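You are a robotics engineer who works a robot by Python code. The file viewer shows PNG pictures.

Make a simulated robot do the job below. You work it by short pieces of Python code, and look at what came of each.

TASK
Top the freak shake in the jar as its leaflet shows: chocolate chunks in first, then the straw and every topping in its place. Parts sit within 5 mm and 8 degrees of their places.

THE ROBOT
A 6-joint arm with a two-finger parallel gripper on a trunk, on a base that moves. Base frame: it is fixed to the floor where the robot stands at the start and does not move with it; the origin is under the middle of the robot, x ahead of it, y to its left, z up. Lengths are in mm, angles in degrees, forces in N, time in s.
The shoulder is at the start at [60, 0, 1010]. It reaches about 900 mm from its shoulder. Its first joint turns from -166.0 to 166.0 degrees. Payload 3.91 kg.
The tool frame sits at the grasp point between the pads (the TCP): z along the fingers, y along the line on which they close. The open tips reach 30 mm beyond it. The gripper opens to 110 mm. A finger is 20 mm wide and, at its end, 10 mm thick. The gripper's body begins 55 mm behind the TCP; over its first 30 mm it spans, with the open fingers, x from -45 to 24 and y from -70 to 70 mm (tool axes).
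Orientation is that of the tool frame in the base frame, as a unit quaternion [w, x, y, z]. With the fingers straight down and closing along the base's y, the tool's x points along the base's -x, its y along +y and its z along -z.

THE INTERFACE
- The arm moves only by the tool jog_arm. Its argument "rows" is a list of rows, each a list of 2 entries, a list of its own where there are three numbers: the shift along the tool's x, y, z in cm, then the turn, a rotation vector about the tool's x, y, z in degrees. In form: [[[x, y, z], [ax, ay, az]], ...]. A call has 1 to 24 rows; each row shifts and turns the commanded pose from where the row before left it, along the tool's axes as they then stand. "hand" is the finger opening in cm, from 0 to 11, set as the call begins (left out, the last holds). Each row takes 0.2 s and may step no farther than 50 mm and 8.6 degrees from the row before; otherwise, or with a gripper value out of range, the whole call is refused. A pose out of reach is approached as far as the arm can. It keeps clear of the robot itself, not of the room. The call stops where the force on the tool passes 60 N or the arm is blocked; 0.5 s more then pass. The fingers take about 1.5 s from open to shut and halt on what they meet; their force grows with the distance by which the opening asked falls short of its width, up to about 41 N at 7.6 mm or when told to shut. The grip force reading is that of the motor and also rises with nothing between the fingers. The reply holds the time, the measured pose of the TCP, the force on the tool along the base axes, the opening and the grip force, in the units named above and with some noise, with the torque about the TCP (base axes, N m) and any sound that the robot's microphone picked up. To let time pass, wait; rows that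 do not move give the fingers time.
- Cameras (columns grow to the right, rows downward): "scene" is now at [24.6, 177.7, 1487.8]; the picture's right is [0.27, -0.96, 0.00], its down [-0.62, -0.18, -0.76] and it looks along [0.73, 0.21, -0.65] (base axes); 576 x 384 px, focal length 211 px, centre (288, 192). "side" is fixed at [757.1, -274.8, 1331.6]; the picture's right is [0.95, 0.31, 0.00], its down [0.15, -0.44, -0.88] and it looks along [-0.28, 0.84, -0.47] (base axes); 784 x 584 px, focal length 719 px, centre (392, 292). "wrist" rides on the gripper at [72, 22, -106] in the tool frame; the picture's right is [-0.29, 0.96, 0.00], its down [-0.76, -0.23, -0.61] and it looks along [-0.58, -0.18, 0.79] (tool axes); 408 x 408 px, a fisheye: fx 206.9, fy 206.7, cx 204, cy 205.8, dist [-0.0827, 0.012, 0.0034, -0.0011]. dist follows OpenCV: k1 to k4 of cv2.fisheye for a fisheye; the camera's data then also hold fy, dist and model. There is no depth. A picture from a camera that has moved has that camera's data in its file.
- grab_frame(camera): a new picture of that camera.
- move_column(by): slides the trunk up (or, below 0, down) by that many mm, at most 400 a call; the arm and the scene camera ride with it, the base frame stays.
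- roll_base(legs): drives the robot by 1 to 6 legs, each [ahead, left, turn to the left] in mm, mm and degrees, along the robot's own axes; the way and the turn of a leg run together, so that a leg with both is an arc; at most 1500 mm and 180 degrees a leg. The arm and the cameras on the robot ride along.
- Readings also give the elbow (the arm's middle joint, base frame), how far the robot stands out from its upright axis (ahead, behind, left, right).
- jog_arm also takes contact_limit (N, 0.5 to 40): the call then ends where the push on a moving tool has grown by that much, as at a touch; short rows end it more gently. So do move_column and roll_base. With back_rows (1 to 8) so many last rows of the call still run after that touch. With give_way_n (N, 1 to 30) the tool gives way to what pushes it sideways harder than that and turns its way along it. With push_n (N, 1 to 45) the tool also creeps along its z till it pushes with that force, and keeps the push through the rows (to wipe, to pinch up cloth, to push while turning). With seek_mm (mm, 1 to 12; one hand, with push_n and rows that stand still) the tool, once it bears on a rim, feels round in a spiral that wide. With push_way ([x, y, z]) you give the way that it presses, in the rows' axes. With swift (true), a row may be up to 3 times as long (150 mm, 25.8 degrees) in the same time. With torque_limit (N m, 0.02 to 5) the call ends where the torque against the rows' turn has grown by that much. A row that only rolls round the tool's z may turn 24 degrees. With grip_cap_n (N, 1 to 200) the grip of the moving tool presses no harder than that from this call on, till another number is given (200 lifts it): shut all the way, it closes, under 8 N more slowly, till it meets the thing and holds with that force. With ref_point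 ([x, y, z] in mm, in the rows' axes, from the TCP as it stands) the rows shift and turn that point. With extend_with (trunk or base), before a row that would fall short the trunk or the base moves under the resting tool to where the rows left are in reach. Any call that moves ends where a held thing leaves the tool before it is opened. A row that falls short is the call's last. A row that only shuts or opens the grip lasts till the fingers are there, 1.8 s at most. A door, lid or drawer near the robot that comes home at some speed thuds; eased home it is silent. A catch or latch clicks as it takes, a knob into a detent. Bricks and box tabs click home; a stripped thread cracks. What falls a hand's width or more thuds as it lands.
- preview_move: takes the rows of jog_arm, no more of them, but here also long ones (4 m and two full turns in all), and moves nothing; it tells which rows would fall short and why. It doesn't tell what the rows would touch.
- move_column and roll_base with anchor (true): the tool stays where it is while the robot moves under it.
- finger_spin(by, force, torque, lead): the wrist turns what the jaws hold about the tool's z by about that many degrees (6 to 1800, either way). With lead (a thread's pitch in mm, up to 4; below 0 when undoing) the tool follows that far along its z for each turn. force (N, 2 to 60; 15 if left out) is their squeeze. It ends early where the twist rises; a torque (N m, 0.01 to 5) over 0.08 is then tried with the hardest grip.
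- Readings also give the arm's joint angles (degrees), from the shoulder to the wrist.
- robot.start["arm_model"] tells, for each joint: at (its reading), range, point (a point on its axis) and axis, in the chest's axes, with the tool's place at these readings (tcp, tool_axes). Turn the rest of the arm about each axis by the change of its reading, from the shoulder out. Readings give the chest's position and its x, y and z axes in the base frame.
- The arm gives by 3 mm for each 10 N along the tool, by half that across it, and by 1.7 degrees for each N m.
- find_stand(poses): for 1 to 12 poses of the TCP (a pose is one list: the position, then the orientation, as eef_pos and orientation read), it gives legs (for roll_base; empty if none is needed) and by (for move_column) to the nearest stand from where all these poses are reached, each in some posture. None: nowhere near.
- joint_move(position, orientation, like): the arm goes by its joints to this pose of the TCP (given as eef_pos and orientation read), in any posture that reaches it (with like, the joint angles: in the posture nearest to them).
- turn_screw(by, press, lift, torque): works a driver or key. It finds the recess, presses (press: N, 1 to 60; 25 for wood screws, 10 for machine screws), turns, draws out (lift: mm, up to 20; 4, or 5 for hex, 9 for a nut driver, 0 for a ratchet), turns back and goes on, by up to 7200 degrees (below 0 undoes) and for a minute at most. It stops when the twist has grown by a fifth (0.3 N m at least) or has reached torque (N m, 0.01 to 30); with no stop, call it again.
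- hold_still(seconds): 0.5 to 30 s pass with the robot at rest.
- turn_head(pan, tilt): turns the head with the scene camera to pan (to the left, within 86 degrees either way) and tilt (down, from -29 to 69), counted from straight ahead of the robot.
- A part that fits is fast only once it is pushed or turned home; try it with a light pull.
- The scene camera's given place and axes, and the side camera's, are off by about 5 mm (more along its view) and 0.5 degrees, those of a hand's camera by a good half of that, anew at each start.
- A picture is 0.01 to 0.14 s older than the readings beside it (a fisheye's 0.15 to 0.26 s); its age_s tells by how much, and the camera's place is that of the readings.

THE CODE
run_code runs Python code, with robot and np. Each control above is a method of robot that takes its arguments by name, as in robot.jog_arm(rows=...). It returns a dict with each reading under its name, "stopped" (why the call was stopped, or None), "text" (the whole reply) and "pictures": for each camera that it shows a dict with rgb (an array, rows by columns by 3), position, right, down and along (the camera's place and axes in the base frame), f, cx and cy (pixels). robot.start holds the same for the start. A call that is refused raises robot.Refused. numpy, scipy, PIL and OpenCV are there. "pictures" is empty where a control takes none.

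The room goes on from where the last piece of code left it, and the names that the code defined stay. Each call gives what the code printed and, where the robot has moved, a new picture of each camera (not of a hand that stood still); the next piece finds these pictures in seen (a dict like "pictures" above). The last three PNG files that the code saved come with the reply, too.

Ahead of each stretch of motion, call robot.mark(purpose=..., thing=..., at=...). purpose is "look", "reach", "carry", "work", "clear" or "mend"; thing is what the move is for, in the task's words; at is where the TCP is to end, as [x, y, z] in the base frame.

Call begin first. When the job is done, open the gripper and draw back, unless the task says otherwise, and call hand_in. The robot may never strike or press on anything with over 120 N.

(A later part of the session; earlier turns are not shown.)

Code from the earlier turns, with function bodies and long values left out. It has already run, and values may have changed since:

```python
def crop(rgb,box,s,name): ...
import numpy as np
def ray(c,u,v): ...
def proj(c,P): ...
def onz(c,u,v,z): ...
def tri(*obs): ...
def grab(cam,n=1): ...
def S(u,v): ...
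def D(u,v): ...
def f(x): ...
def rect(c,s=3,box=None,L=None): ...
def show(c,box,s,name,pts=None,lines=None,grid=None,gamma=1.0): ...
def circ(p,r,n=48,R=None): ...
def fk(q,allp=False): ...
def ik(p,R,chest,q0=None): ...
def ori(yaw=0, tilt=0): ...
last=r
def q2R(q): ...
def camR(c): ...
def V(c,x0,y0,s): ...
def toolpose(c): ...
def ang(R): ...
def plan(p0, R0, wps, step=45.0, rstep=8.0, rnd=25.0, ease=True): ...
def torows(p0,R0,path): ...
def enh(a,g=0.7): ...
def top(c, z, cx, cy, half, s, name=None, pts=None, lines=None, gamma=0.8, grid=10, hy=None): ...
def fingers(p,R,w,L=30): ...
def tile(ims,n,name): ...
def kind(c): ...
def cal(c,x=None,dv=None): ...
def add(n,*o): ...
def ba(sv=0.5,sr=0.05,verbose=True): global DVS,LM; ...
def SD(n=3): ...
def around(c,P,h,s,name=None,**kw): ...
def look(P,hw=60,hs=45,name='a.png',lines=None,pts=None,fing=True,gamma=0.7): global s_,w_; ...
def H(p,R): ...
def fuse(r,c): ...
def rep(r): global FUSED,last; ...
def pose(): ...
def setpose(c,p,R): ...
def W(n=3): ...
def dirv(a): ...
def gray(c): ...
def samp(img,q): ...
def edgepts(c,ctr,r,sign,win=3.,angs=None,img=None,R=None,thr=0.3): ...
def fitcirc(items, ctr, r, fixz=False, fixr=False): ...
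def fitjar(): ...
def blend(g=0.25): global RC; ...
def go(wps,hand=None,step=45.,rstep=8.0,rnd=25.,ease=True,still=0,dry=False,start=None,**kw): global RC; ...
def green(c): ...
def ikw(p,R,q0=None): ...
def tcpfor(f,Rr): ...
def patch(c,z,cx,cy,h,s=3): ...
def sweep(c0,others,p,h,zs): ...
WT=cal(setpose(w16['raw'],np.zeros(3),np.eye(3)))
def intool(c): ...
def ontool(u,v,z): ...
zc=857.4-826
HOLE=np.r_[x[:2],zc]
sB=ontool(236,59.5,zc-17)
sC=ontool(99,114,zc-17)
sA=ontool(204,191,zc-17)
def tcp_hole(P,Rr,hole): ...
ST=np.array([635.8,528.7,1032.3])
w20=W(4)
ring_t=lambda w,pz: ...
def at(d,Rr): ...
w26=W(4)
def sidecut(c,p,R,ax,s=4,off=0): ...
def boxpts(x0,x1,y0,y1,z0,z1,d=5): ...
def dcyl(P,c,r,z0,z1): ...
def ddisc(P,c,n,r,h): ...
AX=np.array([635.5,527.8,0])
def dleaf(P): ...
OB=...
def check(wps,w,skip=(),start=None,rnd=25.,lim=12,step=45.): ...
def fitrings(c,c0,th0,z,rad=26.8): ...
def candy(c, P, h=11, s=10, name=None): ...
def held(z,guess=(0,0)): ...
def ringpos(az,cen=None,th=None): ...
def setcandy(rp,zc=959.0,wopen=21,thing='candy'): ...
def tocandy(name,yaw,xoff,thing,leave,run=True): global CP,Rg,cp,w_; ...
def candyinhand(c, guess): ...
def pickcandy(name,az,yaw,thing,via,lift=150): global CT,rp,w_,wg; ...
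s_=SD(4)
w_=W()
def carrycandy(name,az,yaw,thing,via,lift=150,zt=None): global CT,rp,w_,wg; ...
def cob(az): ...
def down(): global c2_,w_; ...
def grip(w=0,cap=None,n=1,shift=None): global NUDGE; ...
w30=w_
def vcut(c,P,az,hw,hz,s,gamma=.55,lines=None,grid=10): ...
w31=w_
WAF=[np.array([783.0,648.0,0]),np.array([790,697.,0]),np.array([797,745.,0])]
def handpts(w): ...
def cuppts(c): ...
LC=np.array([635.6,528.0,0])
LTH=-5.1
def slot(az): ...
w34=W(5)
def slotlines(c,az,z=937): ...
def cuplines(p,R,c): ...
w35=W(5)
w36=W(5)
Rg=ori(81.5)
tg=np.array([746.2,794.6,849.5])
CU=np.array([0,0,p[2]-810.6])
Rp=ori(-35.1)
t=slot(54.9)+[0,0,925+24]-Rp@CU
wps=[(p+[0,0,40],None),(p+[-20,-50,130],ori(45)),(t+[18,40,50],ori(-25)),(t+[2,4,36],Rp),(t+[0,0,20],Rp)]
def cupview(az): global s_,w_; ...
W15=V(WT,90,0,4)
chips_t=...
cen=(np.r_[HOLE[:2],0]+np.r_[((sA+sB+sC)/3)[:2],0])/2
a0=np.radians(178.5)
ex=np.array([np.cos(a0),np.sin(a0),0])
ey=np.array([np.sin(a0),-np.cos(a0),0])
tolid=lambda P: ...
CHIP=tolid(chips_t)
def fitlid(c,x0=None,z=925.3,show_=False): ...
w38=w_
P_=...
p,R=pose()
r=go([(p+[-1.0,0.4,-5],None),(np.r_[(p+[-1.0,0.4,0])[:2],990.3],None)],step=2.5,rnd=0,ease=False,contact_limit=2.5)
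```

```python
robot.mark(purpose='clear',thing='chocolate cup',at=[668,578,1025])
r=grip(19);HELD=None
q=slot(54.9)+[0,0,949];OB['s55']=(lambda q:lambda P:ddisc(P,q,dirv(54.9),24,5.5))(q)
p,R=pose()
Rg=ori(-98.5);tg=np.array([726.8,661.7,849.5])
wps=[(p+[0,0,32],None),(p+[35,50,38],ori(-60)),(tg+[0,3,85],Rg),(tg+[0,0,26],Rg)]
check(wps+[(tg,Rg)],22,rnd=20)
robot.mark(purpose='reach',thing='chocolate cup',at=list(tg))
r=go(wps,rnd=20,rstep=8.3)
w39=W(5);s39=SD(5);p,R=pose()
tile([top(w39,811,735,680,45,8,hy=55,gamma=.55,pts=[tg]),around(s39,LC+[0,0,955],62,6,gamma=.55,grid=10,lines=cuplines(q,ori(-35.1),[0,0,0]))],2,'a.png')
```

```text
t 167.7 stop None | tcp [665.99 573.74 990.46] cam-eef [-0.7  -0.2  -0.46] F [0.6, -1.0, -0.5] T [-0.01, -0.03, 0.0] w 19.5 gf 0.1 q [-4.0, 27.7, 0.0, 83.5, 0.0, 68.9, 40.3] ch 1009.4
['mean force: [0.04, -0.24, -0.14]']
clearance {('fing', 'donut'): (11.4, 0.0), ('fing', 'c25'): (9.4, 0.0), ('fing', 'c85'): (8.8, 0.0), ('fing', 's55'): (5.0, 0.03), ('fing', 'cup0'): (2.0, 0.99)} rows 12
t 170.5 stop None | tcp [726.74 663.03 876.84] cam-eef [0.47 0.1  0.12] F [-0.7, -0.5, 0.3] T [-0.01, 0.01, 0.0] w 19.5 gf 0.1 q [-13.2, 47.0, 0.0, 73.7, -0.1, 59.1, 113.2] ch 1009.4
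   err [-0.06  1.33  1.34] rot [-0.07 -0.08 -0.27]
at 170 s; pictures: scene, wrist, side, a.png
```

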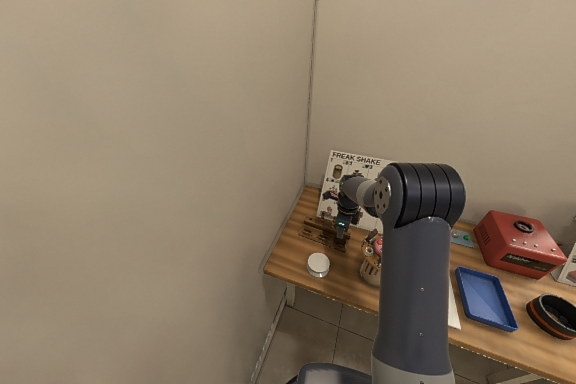

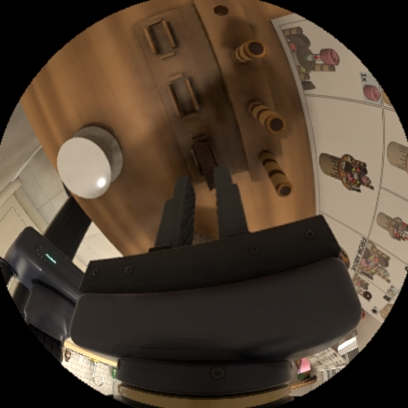

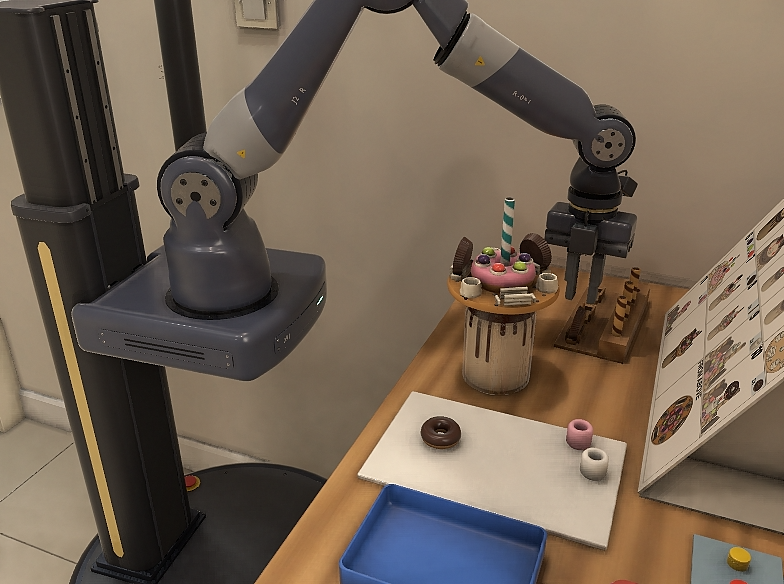

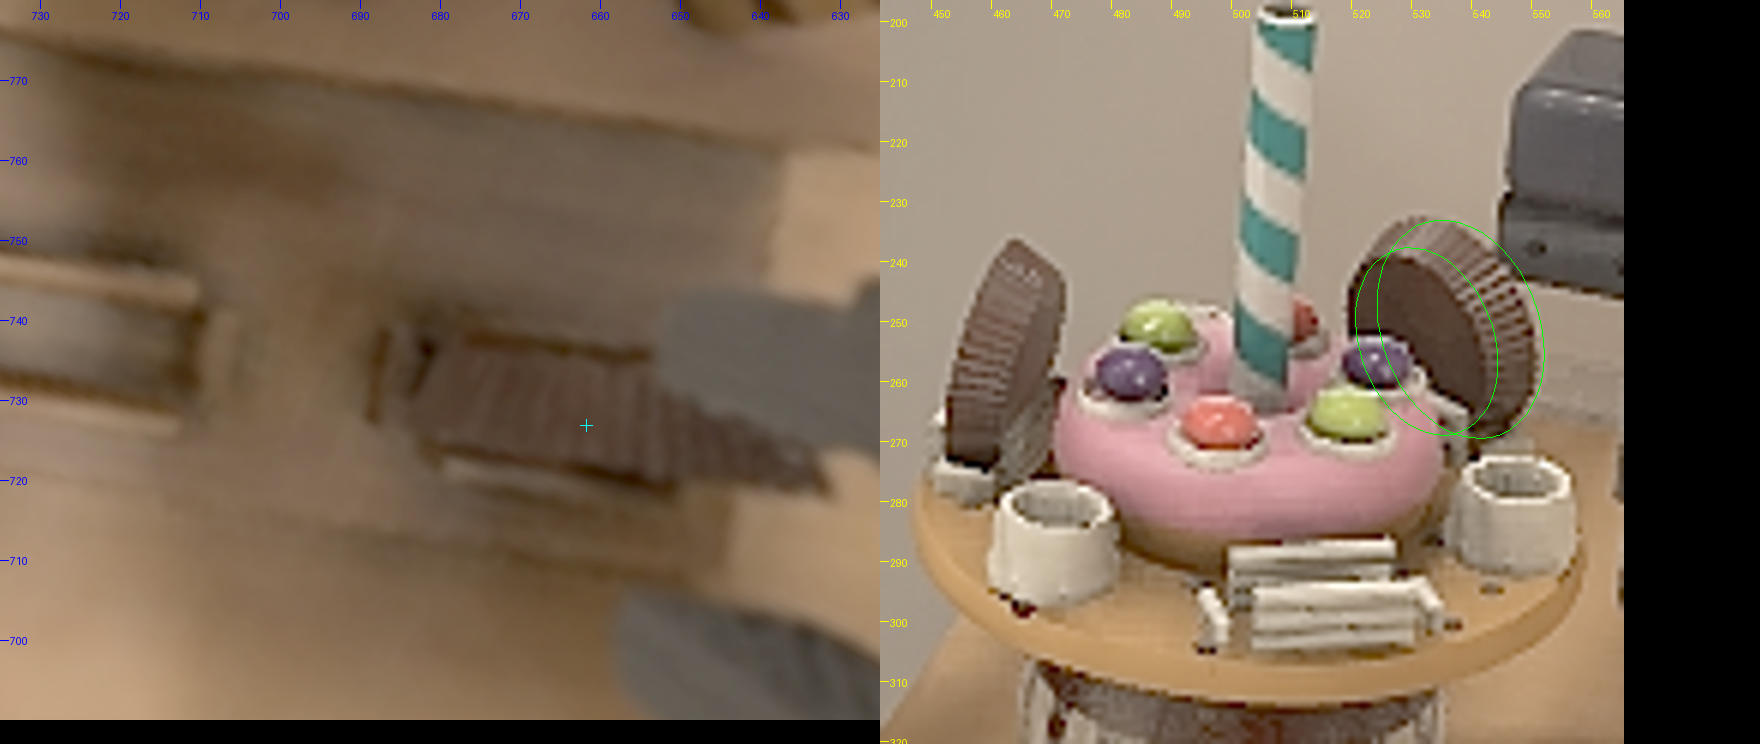

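```python
tg=np.array([726.0,661.0,849.8])
r=go([(tg,Rg)],step=10,hand=30)
r=grip(0,cap=12);assert 9<r['grip_width']<11.5
p,R=pose();del OB['cup0']
CU=np.array([0,0,p[2]-810.6]);HELD=cuppts(CU);SG=-1
LC=np.array([635.4,528.6,0])
def slot(az): return LC+54.4*dirv(az)
Rp=ori(25);t=slot(295)+[0,0,925+24]-Rp@CU
robot.mark(purpose='carry',thing='chocolate cup',at=list(t))
wps=[(p+[0,0,40],None),(p+[15,-15,160],ori(-72)),([735,540,1040],ori(-30)),(t+[12,-8,48],ori(20)),(t+[0,0,36],Rp),(t+[0,0,20],Rp)]
check(wps,10.2,rnd=22)
r=go(wps,rnd=22,rstep=8.3)
cupview(295);x,P_=fitlid(w_);p,R=pose();print('slot',x[:2]+54.3*dirv(x[2]+300)[:2],'cup',p+R@CU)
```

```text
t 171.5 stop None | tcp [726.51 659.56 849.64] cam-eef [ 0.03 -0.81 -0.86] F [0.1, 0.1, 0.9] T [-0.03, 0.01, -0.03] w 30.2 gf 0.1 q [-12.9, 49.5, 0.0, 74.7, -0.1, 55.7, 112.9] ch 1009.4
   err [ 0.51 -1.44 -0.16] rot [-0.16 -0.11 -0.23]
t 173.3 stop None | tcp [726.4  659.59 850.05] cam-eef [-0.66 -1.03 -0.18] F [-0.2, -0.5, 2.1] T [0.02, -0.05, -0.01] w 10.2 gf 8.5 q [-12.8, 49.5, 0.0, 74.7, 0.1, 55.7, 112.8] ch 1009.5
['mean force: [0.11, -0.15, 0.43]']
clearance {('fing', 'tray'): (4.0, 0.0), ('fing', 'donut'): (9.6, 0.99), ('fing', 'lid'): (3.0, 0.99)} rows 18
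t 177.4 stop None | tcp [ 659.41  478.82 1008.25] cam-eef [ 0.04  0.74 -0.18] F [0.1, 0.9, -0.5] T [-0.03, 0.01, 0.0] w 10.1 gf 8.9 q [8.4, 25.9, 0.0, 83.2, 0.2, 71.0, -32.3] ch 1010.4
   err [ 1.02 -0.47 -0.2 ] rot [ 0.19 -0.01  0.11]
lid [636.36 530.77  -3.56] chips seen 7
slot [660.53 482.15] cup [659.42 478.95 968.8 ]
at 177 s; pictures: scene, wrist, side, b.png, a.png
```

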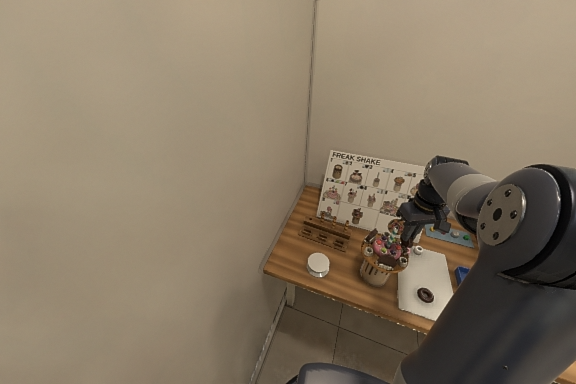

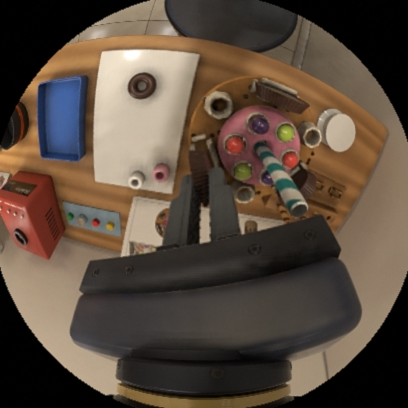

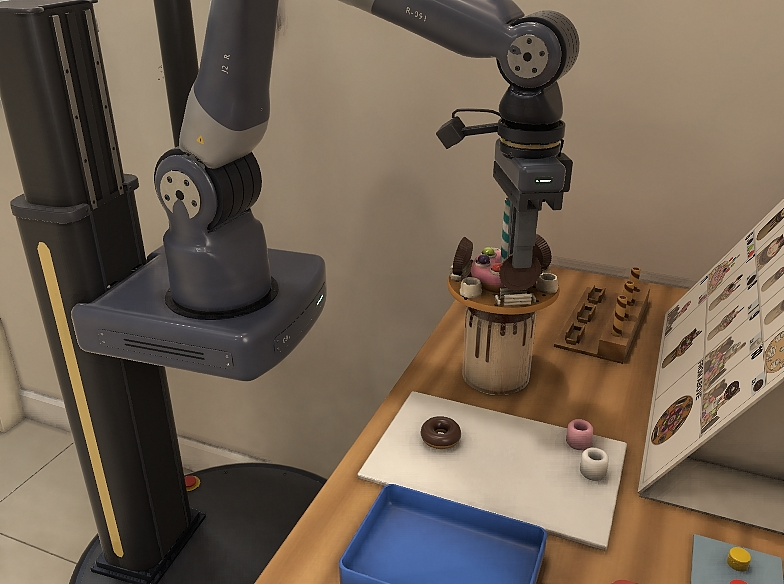

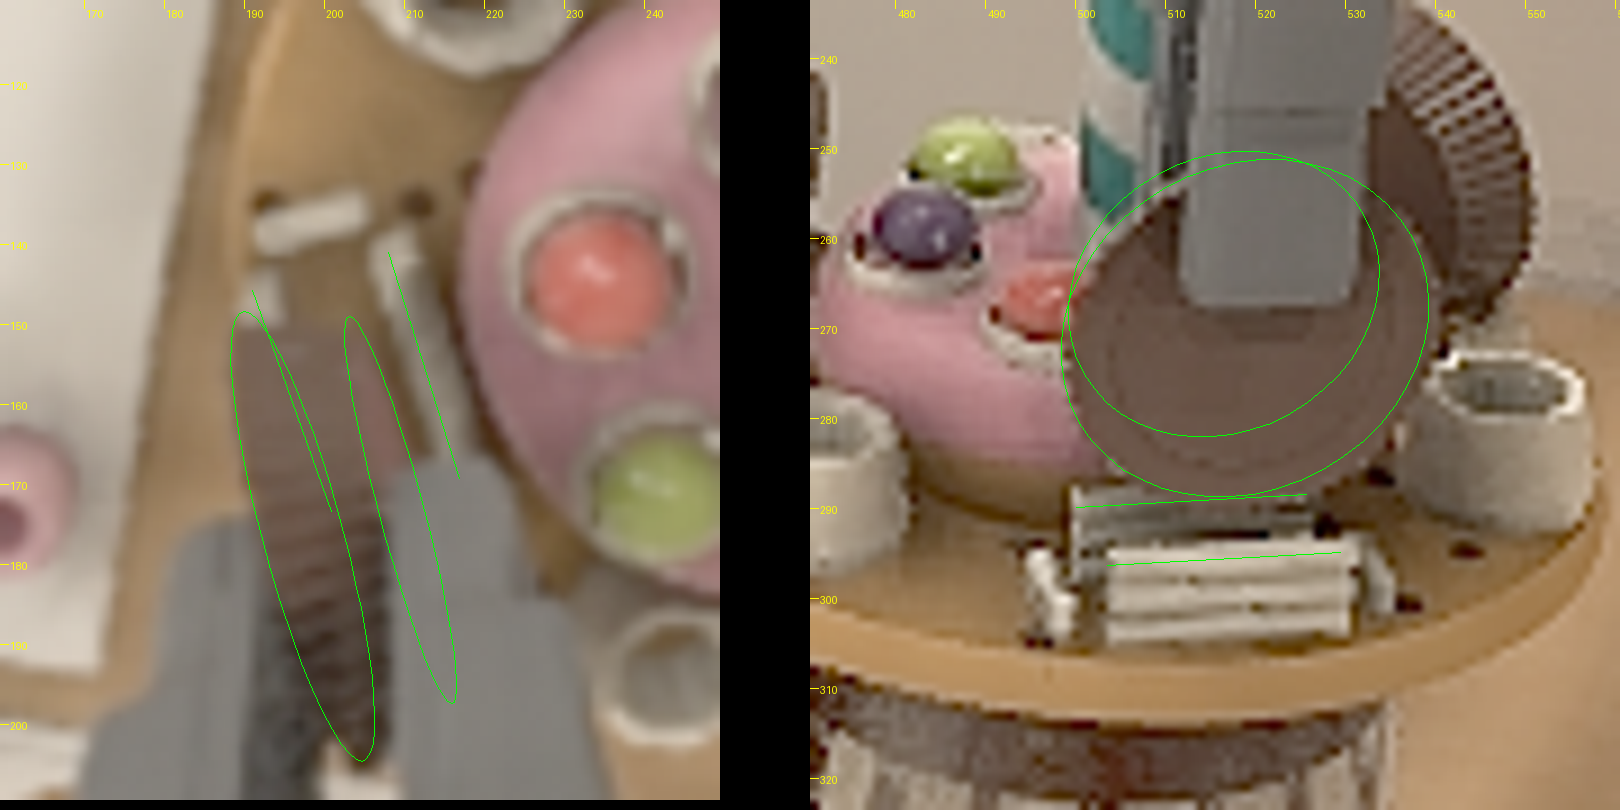

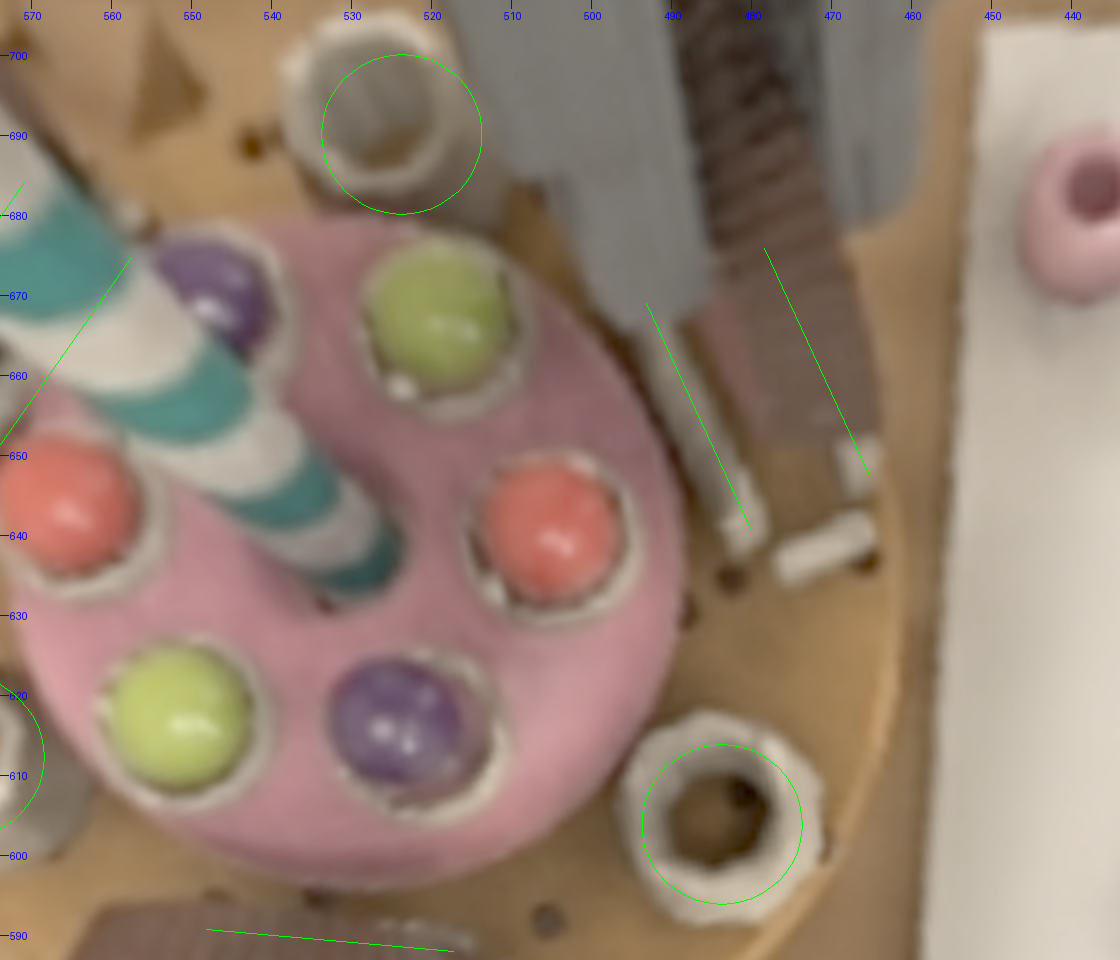

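```python
print(pose()); print(list(OB.keys())); print(LC,ST,AX,WAF); print(slot(295))
print(last['text'])
```

```text
(array([ 659.41,  478.82, 1008.25]), array([[-0.91, -0.42,  0.  ],
       [-0.42,  0.91,  0.  ],
       [-0.  ,  0.  , -1.  ]]))
['jar', 'lid', 'donut', 'straw', 'leaf', 'tray', 'wall', 'stand', 'choc', 'pm', 'wm', 'c205', 'c25', 'c145', 'c325', 'c265', 'c85', 'waf0', 'waf1', 'waf2', 's175', 's55']
[635.4 528.6   0. ] [ 635.8  528.7 1032.3] [635.5 527.8   0. ] [array([783., 648.,   0.]), array([790., 697.,   0.]), array([797., 745.,   0.])]
[658.39 479.3    0.  ]
clock: 177.4
eef_pos: [659.4, 478.6, 1008.3]
orientation: [0.0, -0.218, 0.976, 0.002]
force: [0.1, 0.9, -0.5]
wrist_torque: [-0.03, 0.01, 0.0]
grip_width: 10.1
grasp_force: 8.9
joint angles: [8.4, 25.9, 0.0, 83.2, 0.2, 71.0, -32.3]
elbow: [351.7, 516.4, 1352.6]
joints allow a turn about the tool's z of: [200.0, -140.0]
trunk travel left (down, up): [-450.0, 140.0]
robot x, y, heading: [164.6, 531.8, 1.4]
stands out: [543.0, 296.0, 296.0, 296.0]
chest position: [163.7, 531.8, 1010.4]
chest axes: [[0.9998, 0.0216, -0.0007], [-0.0216, 0.9998, -0.0003], [0.0007, 0.0004, 1.0]]
head pan, tilt: [15.8, 40.2]
at 177 s; pictures: none, as the robot has not moved
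```

```python
p,R=pose()
t=np.array([p[0]-1.0,p[1]+0.5,990.3])
robot.mark(purpose="carry",thing="third chocolate cup",at=t.tolist())
r=go([(np.array([t[0],t[1],1001.]),Rp),(t,Rp)],step=2.5,rnd=0,ease=False,contact_limit=2.5)
print(r['stopped'],r['eef_pos'],r['force'])
cupview(295)
```

```text
t 179.8 stop stopped in row 8: the force on the tool changed by as much as was asked; the commanded pose now lies on the row's line, as far along as the tool got | tcp [657.01 480.09 990.03] cam-eef [0.68 0.63 0.42] F [0.0, 0.2, 0.7] T [-0.01, 0.0, 0.02] w 10.1 gf 8.3 q [8.3, 26.8, 0.0, 85.1, 0.2, 68.2, -32.1] ch 1010.3
["stopped in row 8: the force on the tool changed by as much as was asked; the commanded pose now lies on the row's line, as far along as the tool got"]
   err [-1.41  0.77 -0.27] rot [0.19 0.07 0.01]
stopped in row 8: the force on the tool changed by as much as was asked; the commanded pose now lies on the row's line, as far along as the tool got [656.8, 479.9, 989.9] [0.0, 0.2, 0.7]
at 180 s; pictures: scene, wrist, side, b.png, a.png
```

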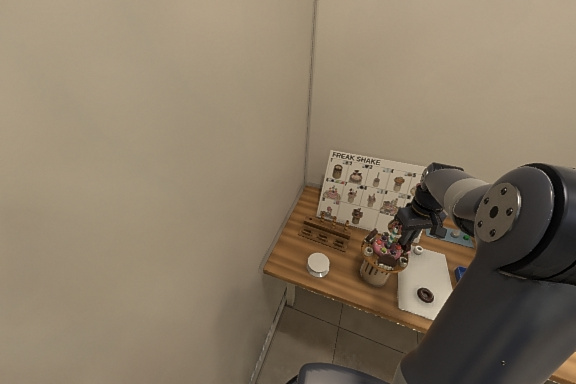

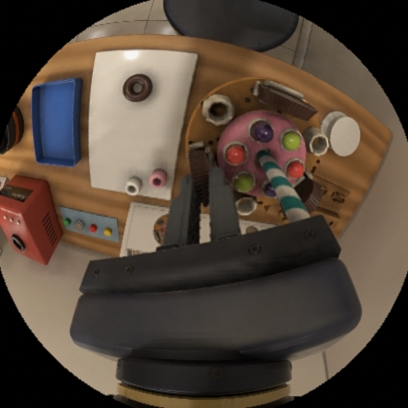

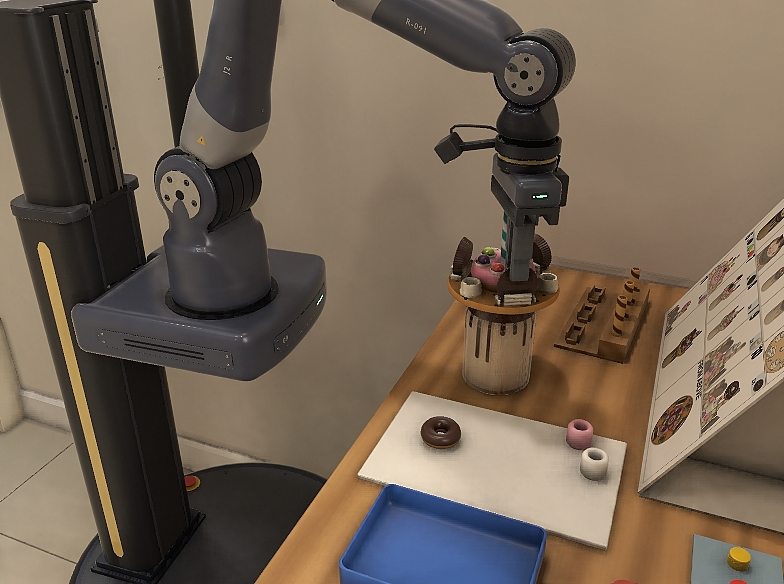

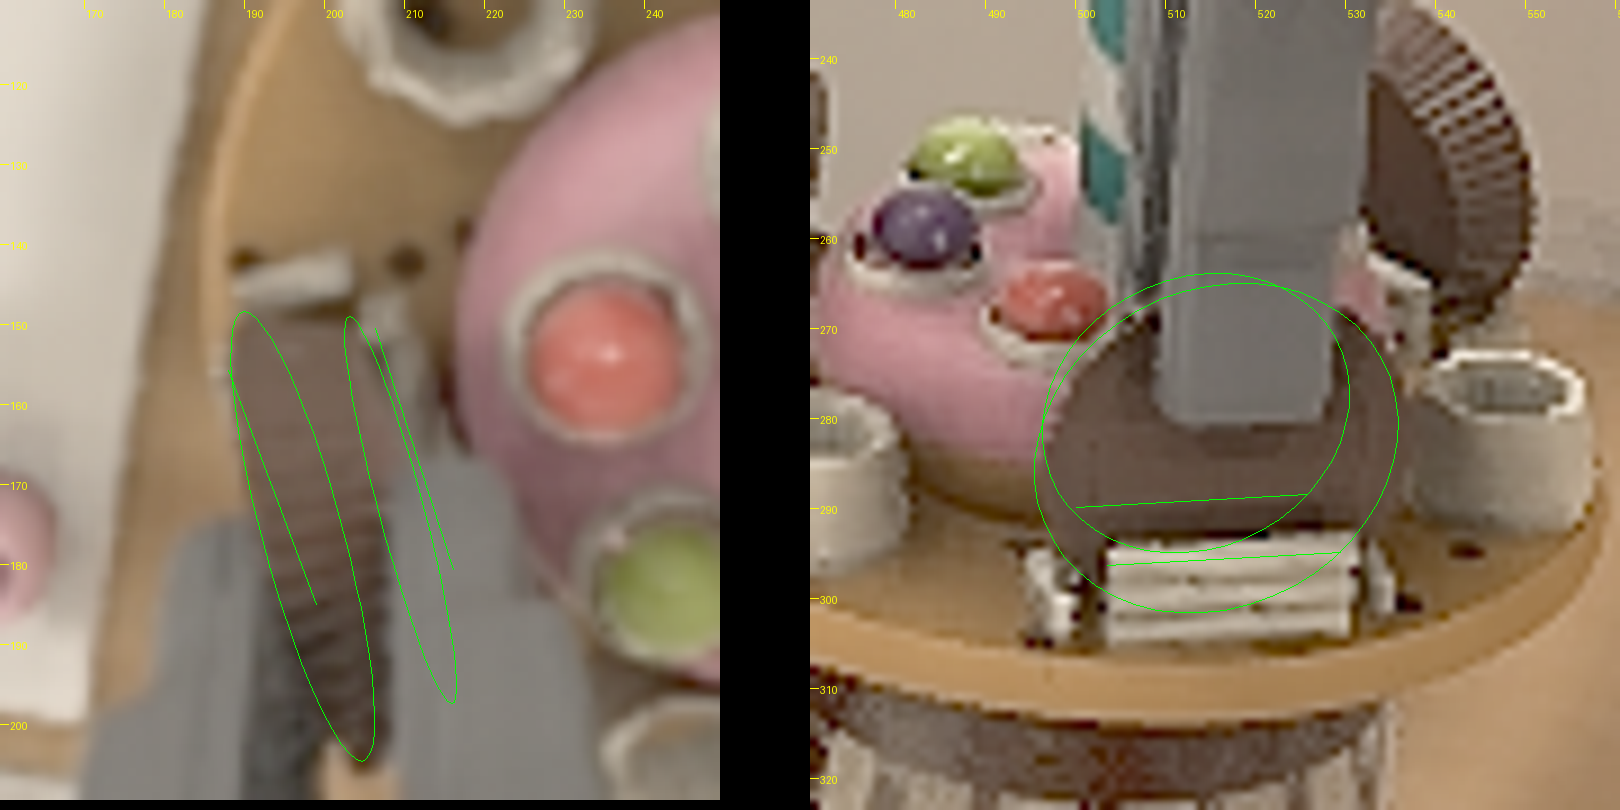

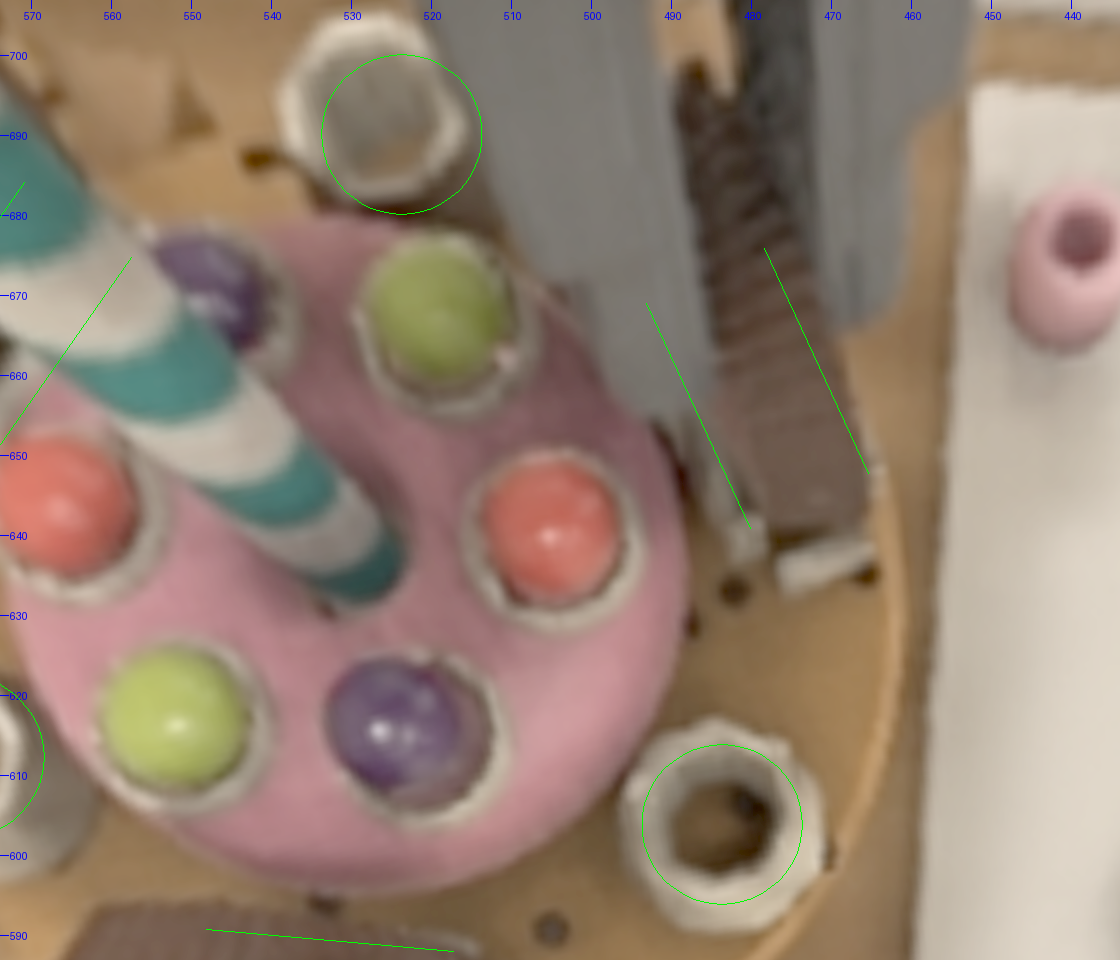

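```python
p,R=pose()
robot.mark(purpose="clear",thing="third chocolate cup",at=[p[0],p[1],p[2]+32])
r=grip(19)
HELD=None
OB['s295']=lambda P: ddisc(P,np.array([657.5,479.8,949.]),dirv(295),24,10)
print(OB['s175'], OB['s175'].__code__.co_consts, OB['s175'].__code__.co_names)
r=go([(p+[0,0,32],Rp)])
w=W(); s=SD()
tile([around(w,np.array([635.5,528,950.]),85,5),around(s,np.array([635.5,528,960.]),85,5)],2,'a.png')
```

```text
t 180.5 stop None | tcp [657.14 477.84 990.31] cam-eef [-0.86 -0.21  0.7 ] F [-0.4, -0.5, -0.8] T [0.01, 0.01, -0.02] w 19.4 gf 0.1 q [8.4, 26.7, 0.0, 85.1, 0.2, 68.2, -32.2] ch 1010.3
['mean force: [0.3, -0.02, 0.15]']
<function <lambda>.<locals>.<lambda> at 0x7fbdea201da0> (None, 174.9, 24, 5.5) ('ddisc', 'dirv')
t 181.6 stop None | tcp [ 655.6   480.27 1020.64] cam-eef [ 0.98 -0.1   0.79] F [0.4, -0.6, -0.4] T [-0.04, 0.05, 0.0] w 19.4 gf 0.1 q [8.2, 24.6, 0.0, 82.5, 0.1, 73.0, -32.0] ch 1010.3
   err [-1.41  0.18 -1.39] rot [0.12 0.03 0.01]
at 182 s; pictures: scene, wrist, side, a.png
```

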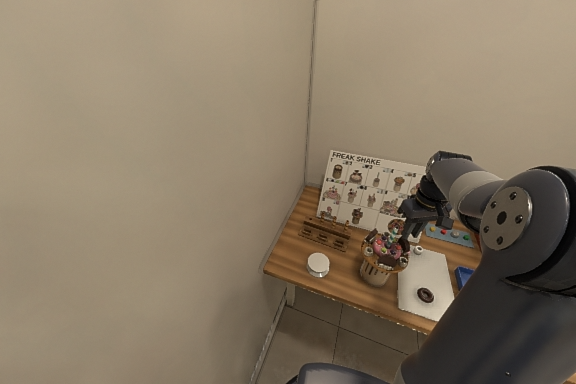

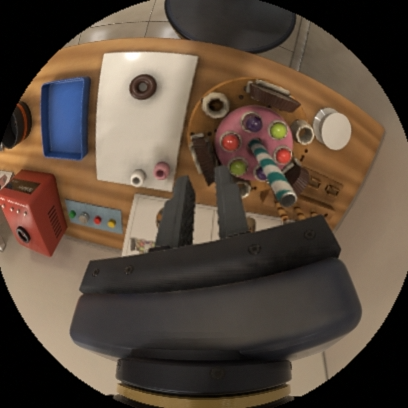

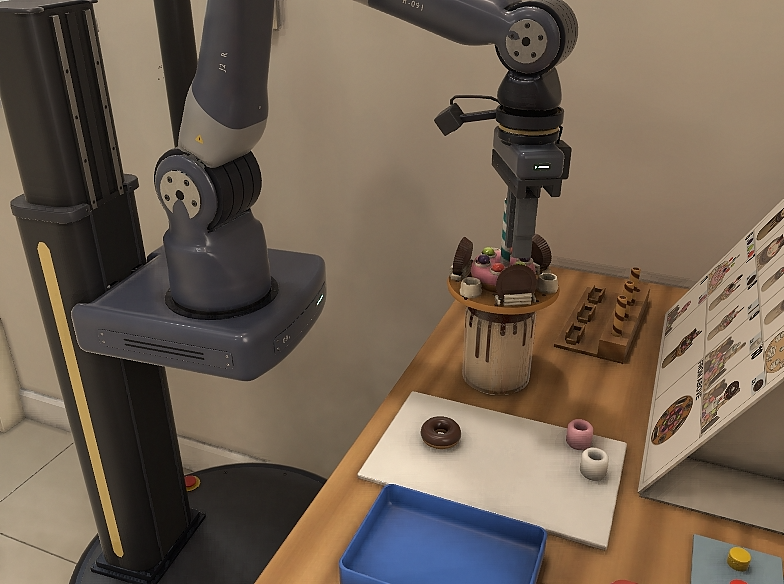

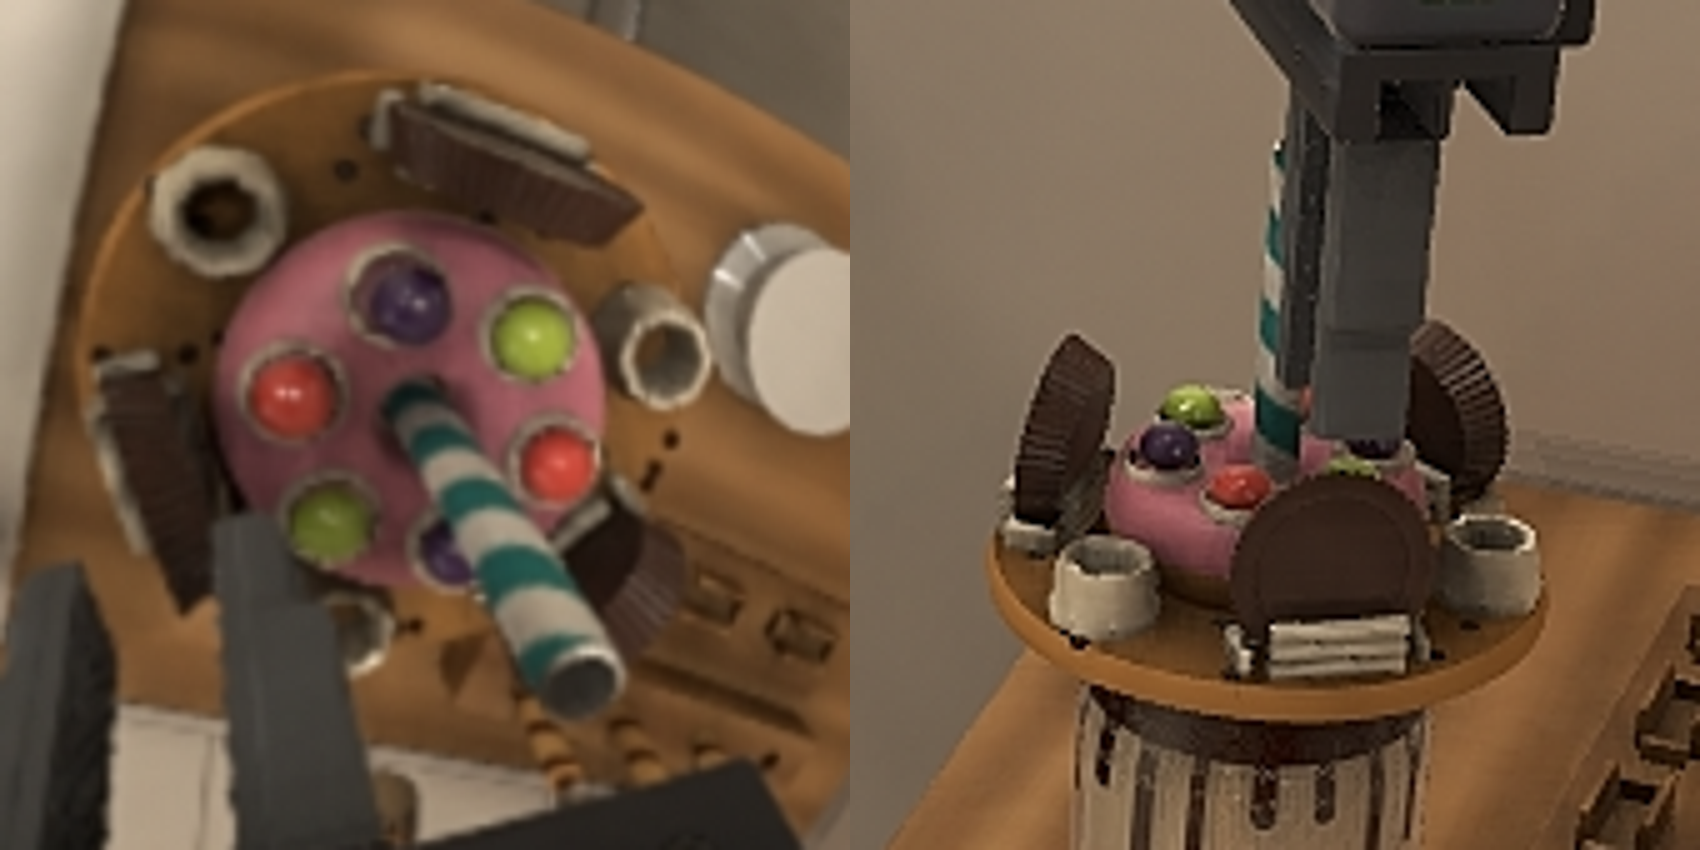

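```python
OB['s295']=lambda P: ddisc(P,np.array([657.5,479.8,949.]),dirv(295),24,5.5)
w=W(6); s=SD(6); w_s=w; s_s=s
def sock(az,r=54.4): return LC+r*dirv(az)+[0,0,942]
ims=[]
for c in (w,s):
    for az in (-5,115,235):
        P=sock(az)
        ims.append(top(c,942,P[0],P[1],20,14,lines=[circ(P,8),circ(P,11)],grid=5))
tile(ims,3,'a.png')
tile([around(s,np.array([790,697,840.]),55,9),around(w,np.array([790,697,850.]),45,11)],2,'b.png')
```

```text
at 182 s; pictures: a.png, b.png
```

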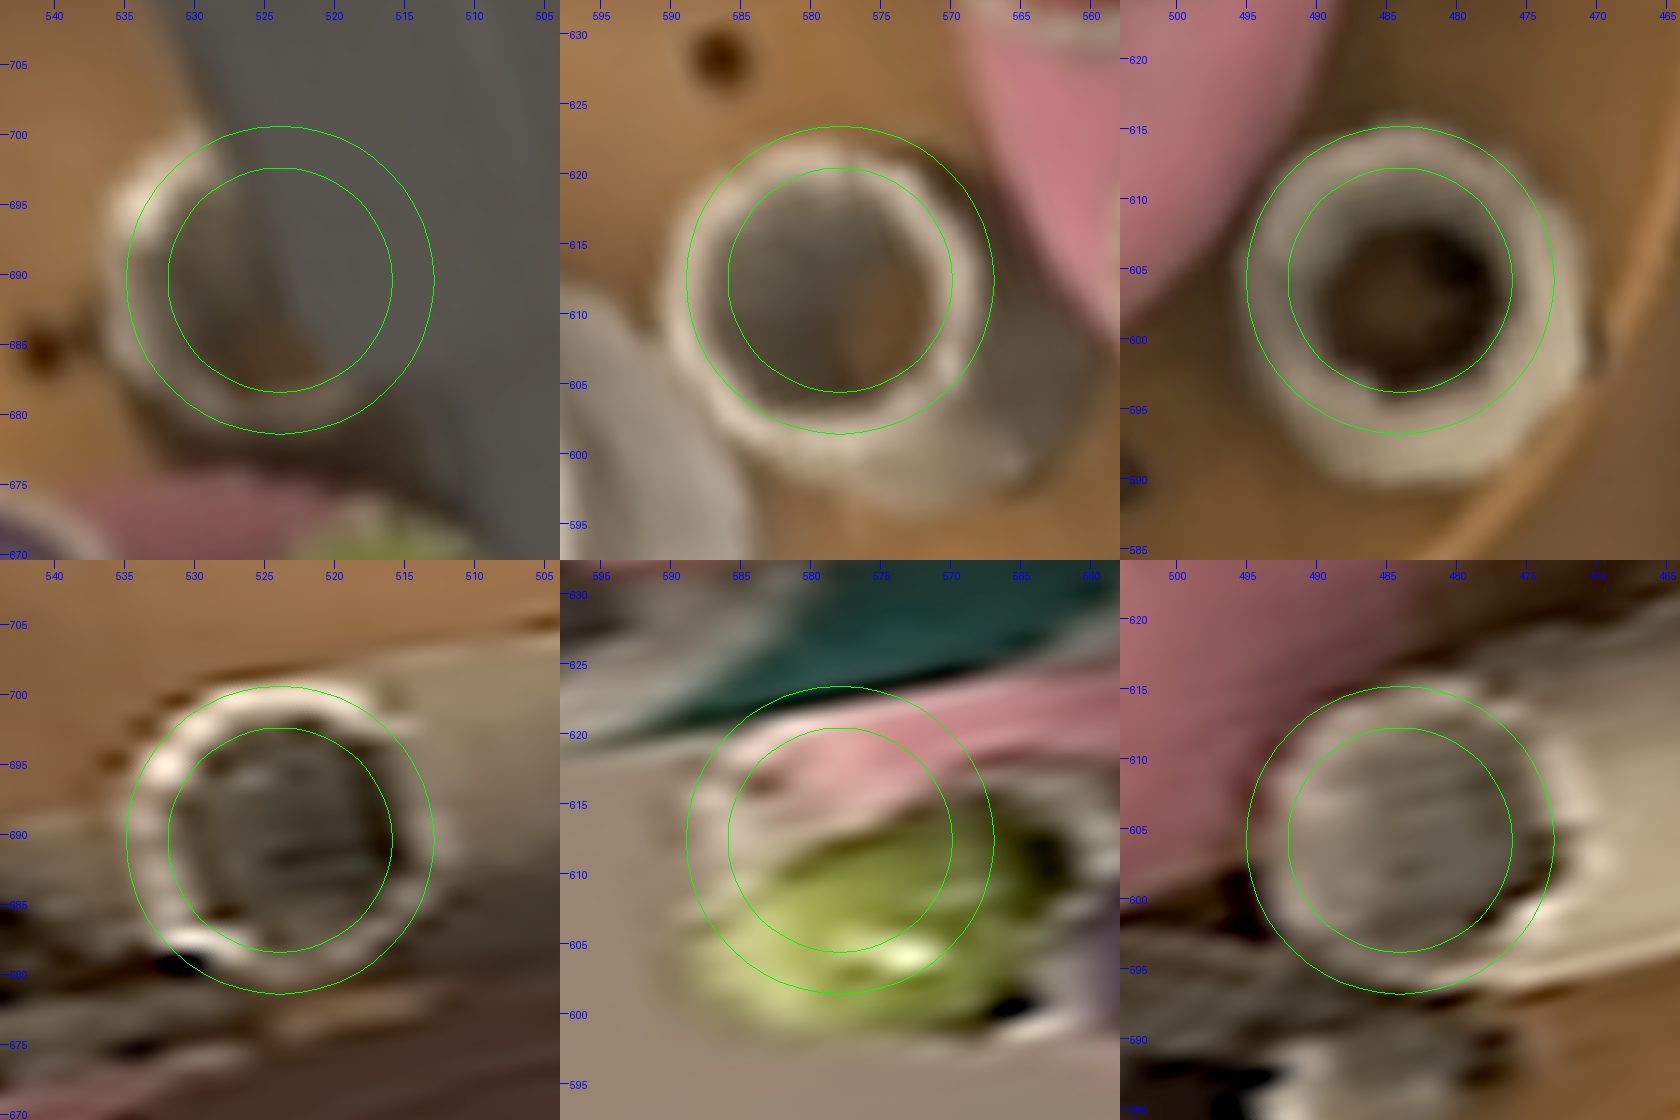

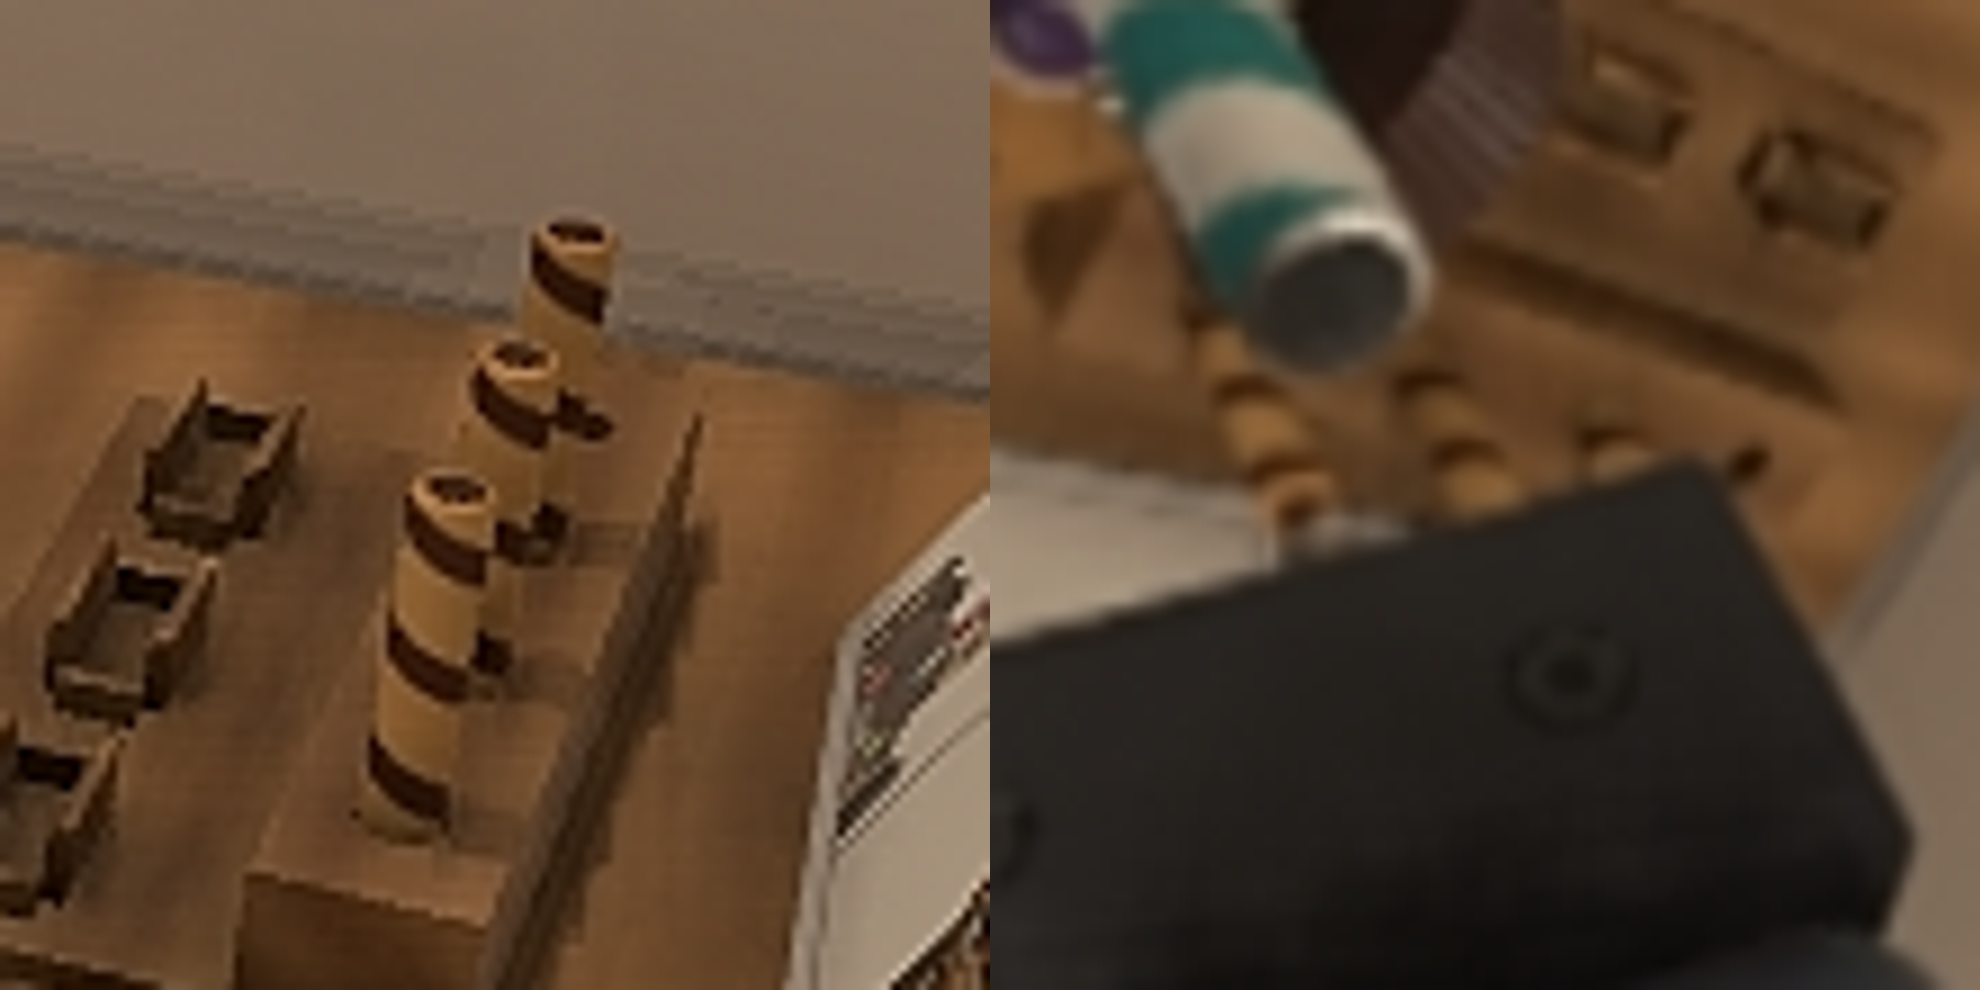

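```python
def crop(c,P,h,s,**kw):
    u,v=np.array(proj(c,P)).ravel()[:2]
    x0,y0=int(round(u))-h,int(round(v))-h
    return show(c,(x0,y0,x0+2*h,y0+2*h),s,None,**kw),(x0,y0)
i1,o1=crop(s,np.array([790,697,850.]),45,11,grid=10); i2,o2=crop(w,np.array([786,660,850.]),22,22,grid=5)
print(o1,o2); tile([i1,i2],2,'a.png')
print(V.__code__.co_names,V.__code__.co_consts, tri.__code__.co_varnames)
```

```text
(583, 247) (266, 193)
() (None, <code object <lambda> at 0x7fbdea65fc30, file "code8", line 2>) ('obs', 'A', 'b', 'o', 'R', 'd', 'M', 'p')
at 182 s; pictures: a.png
```

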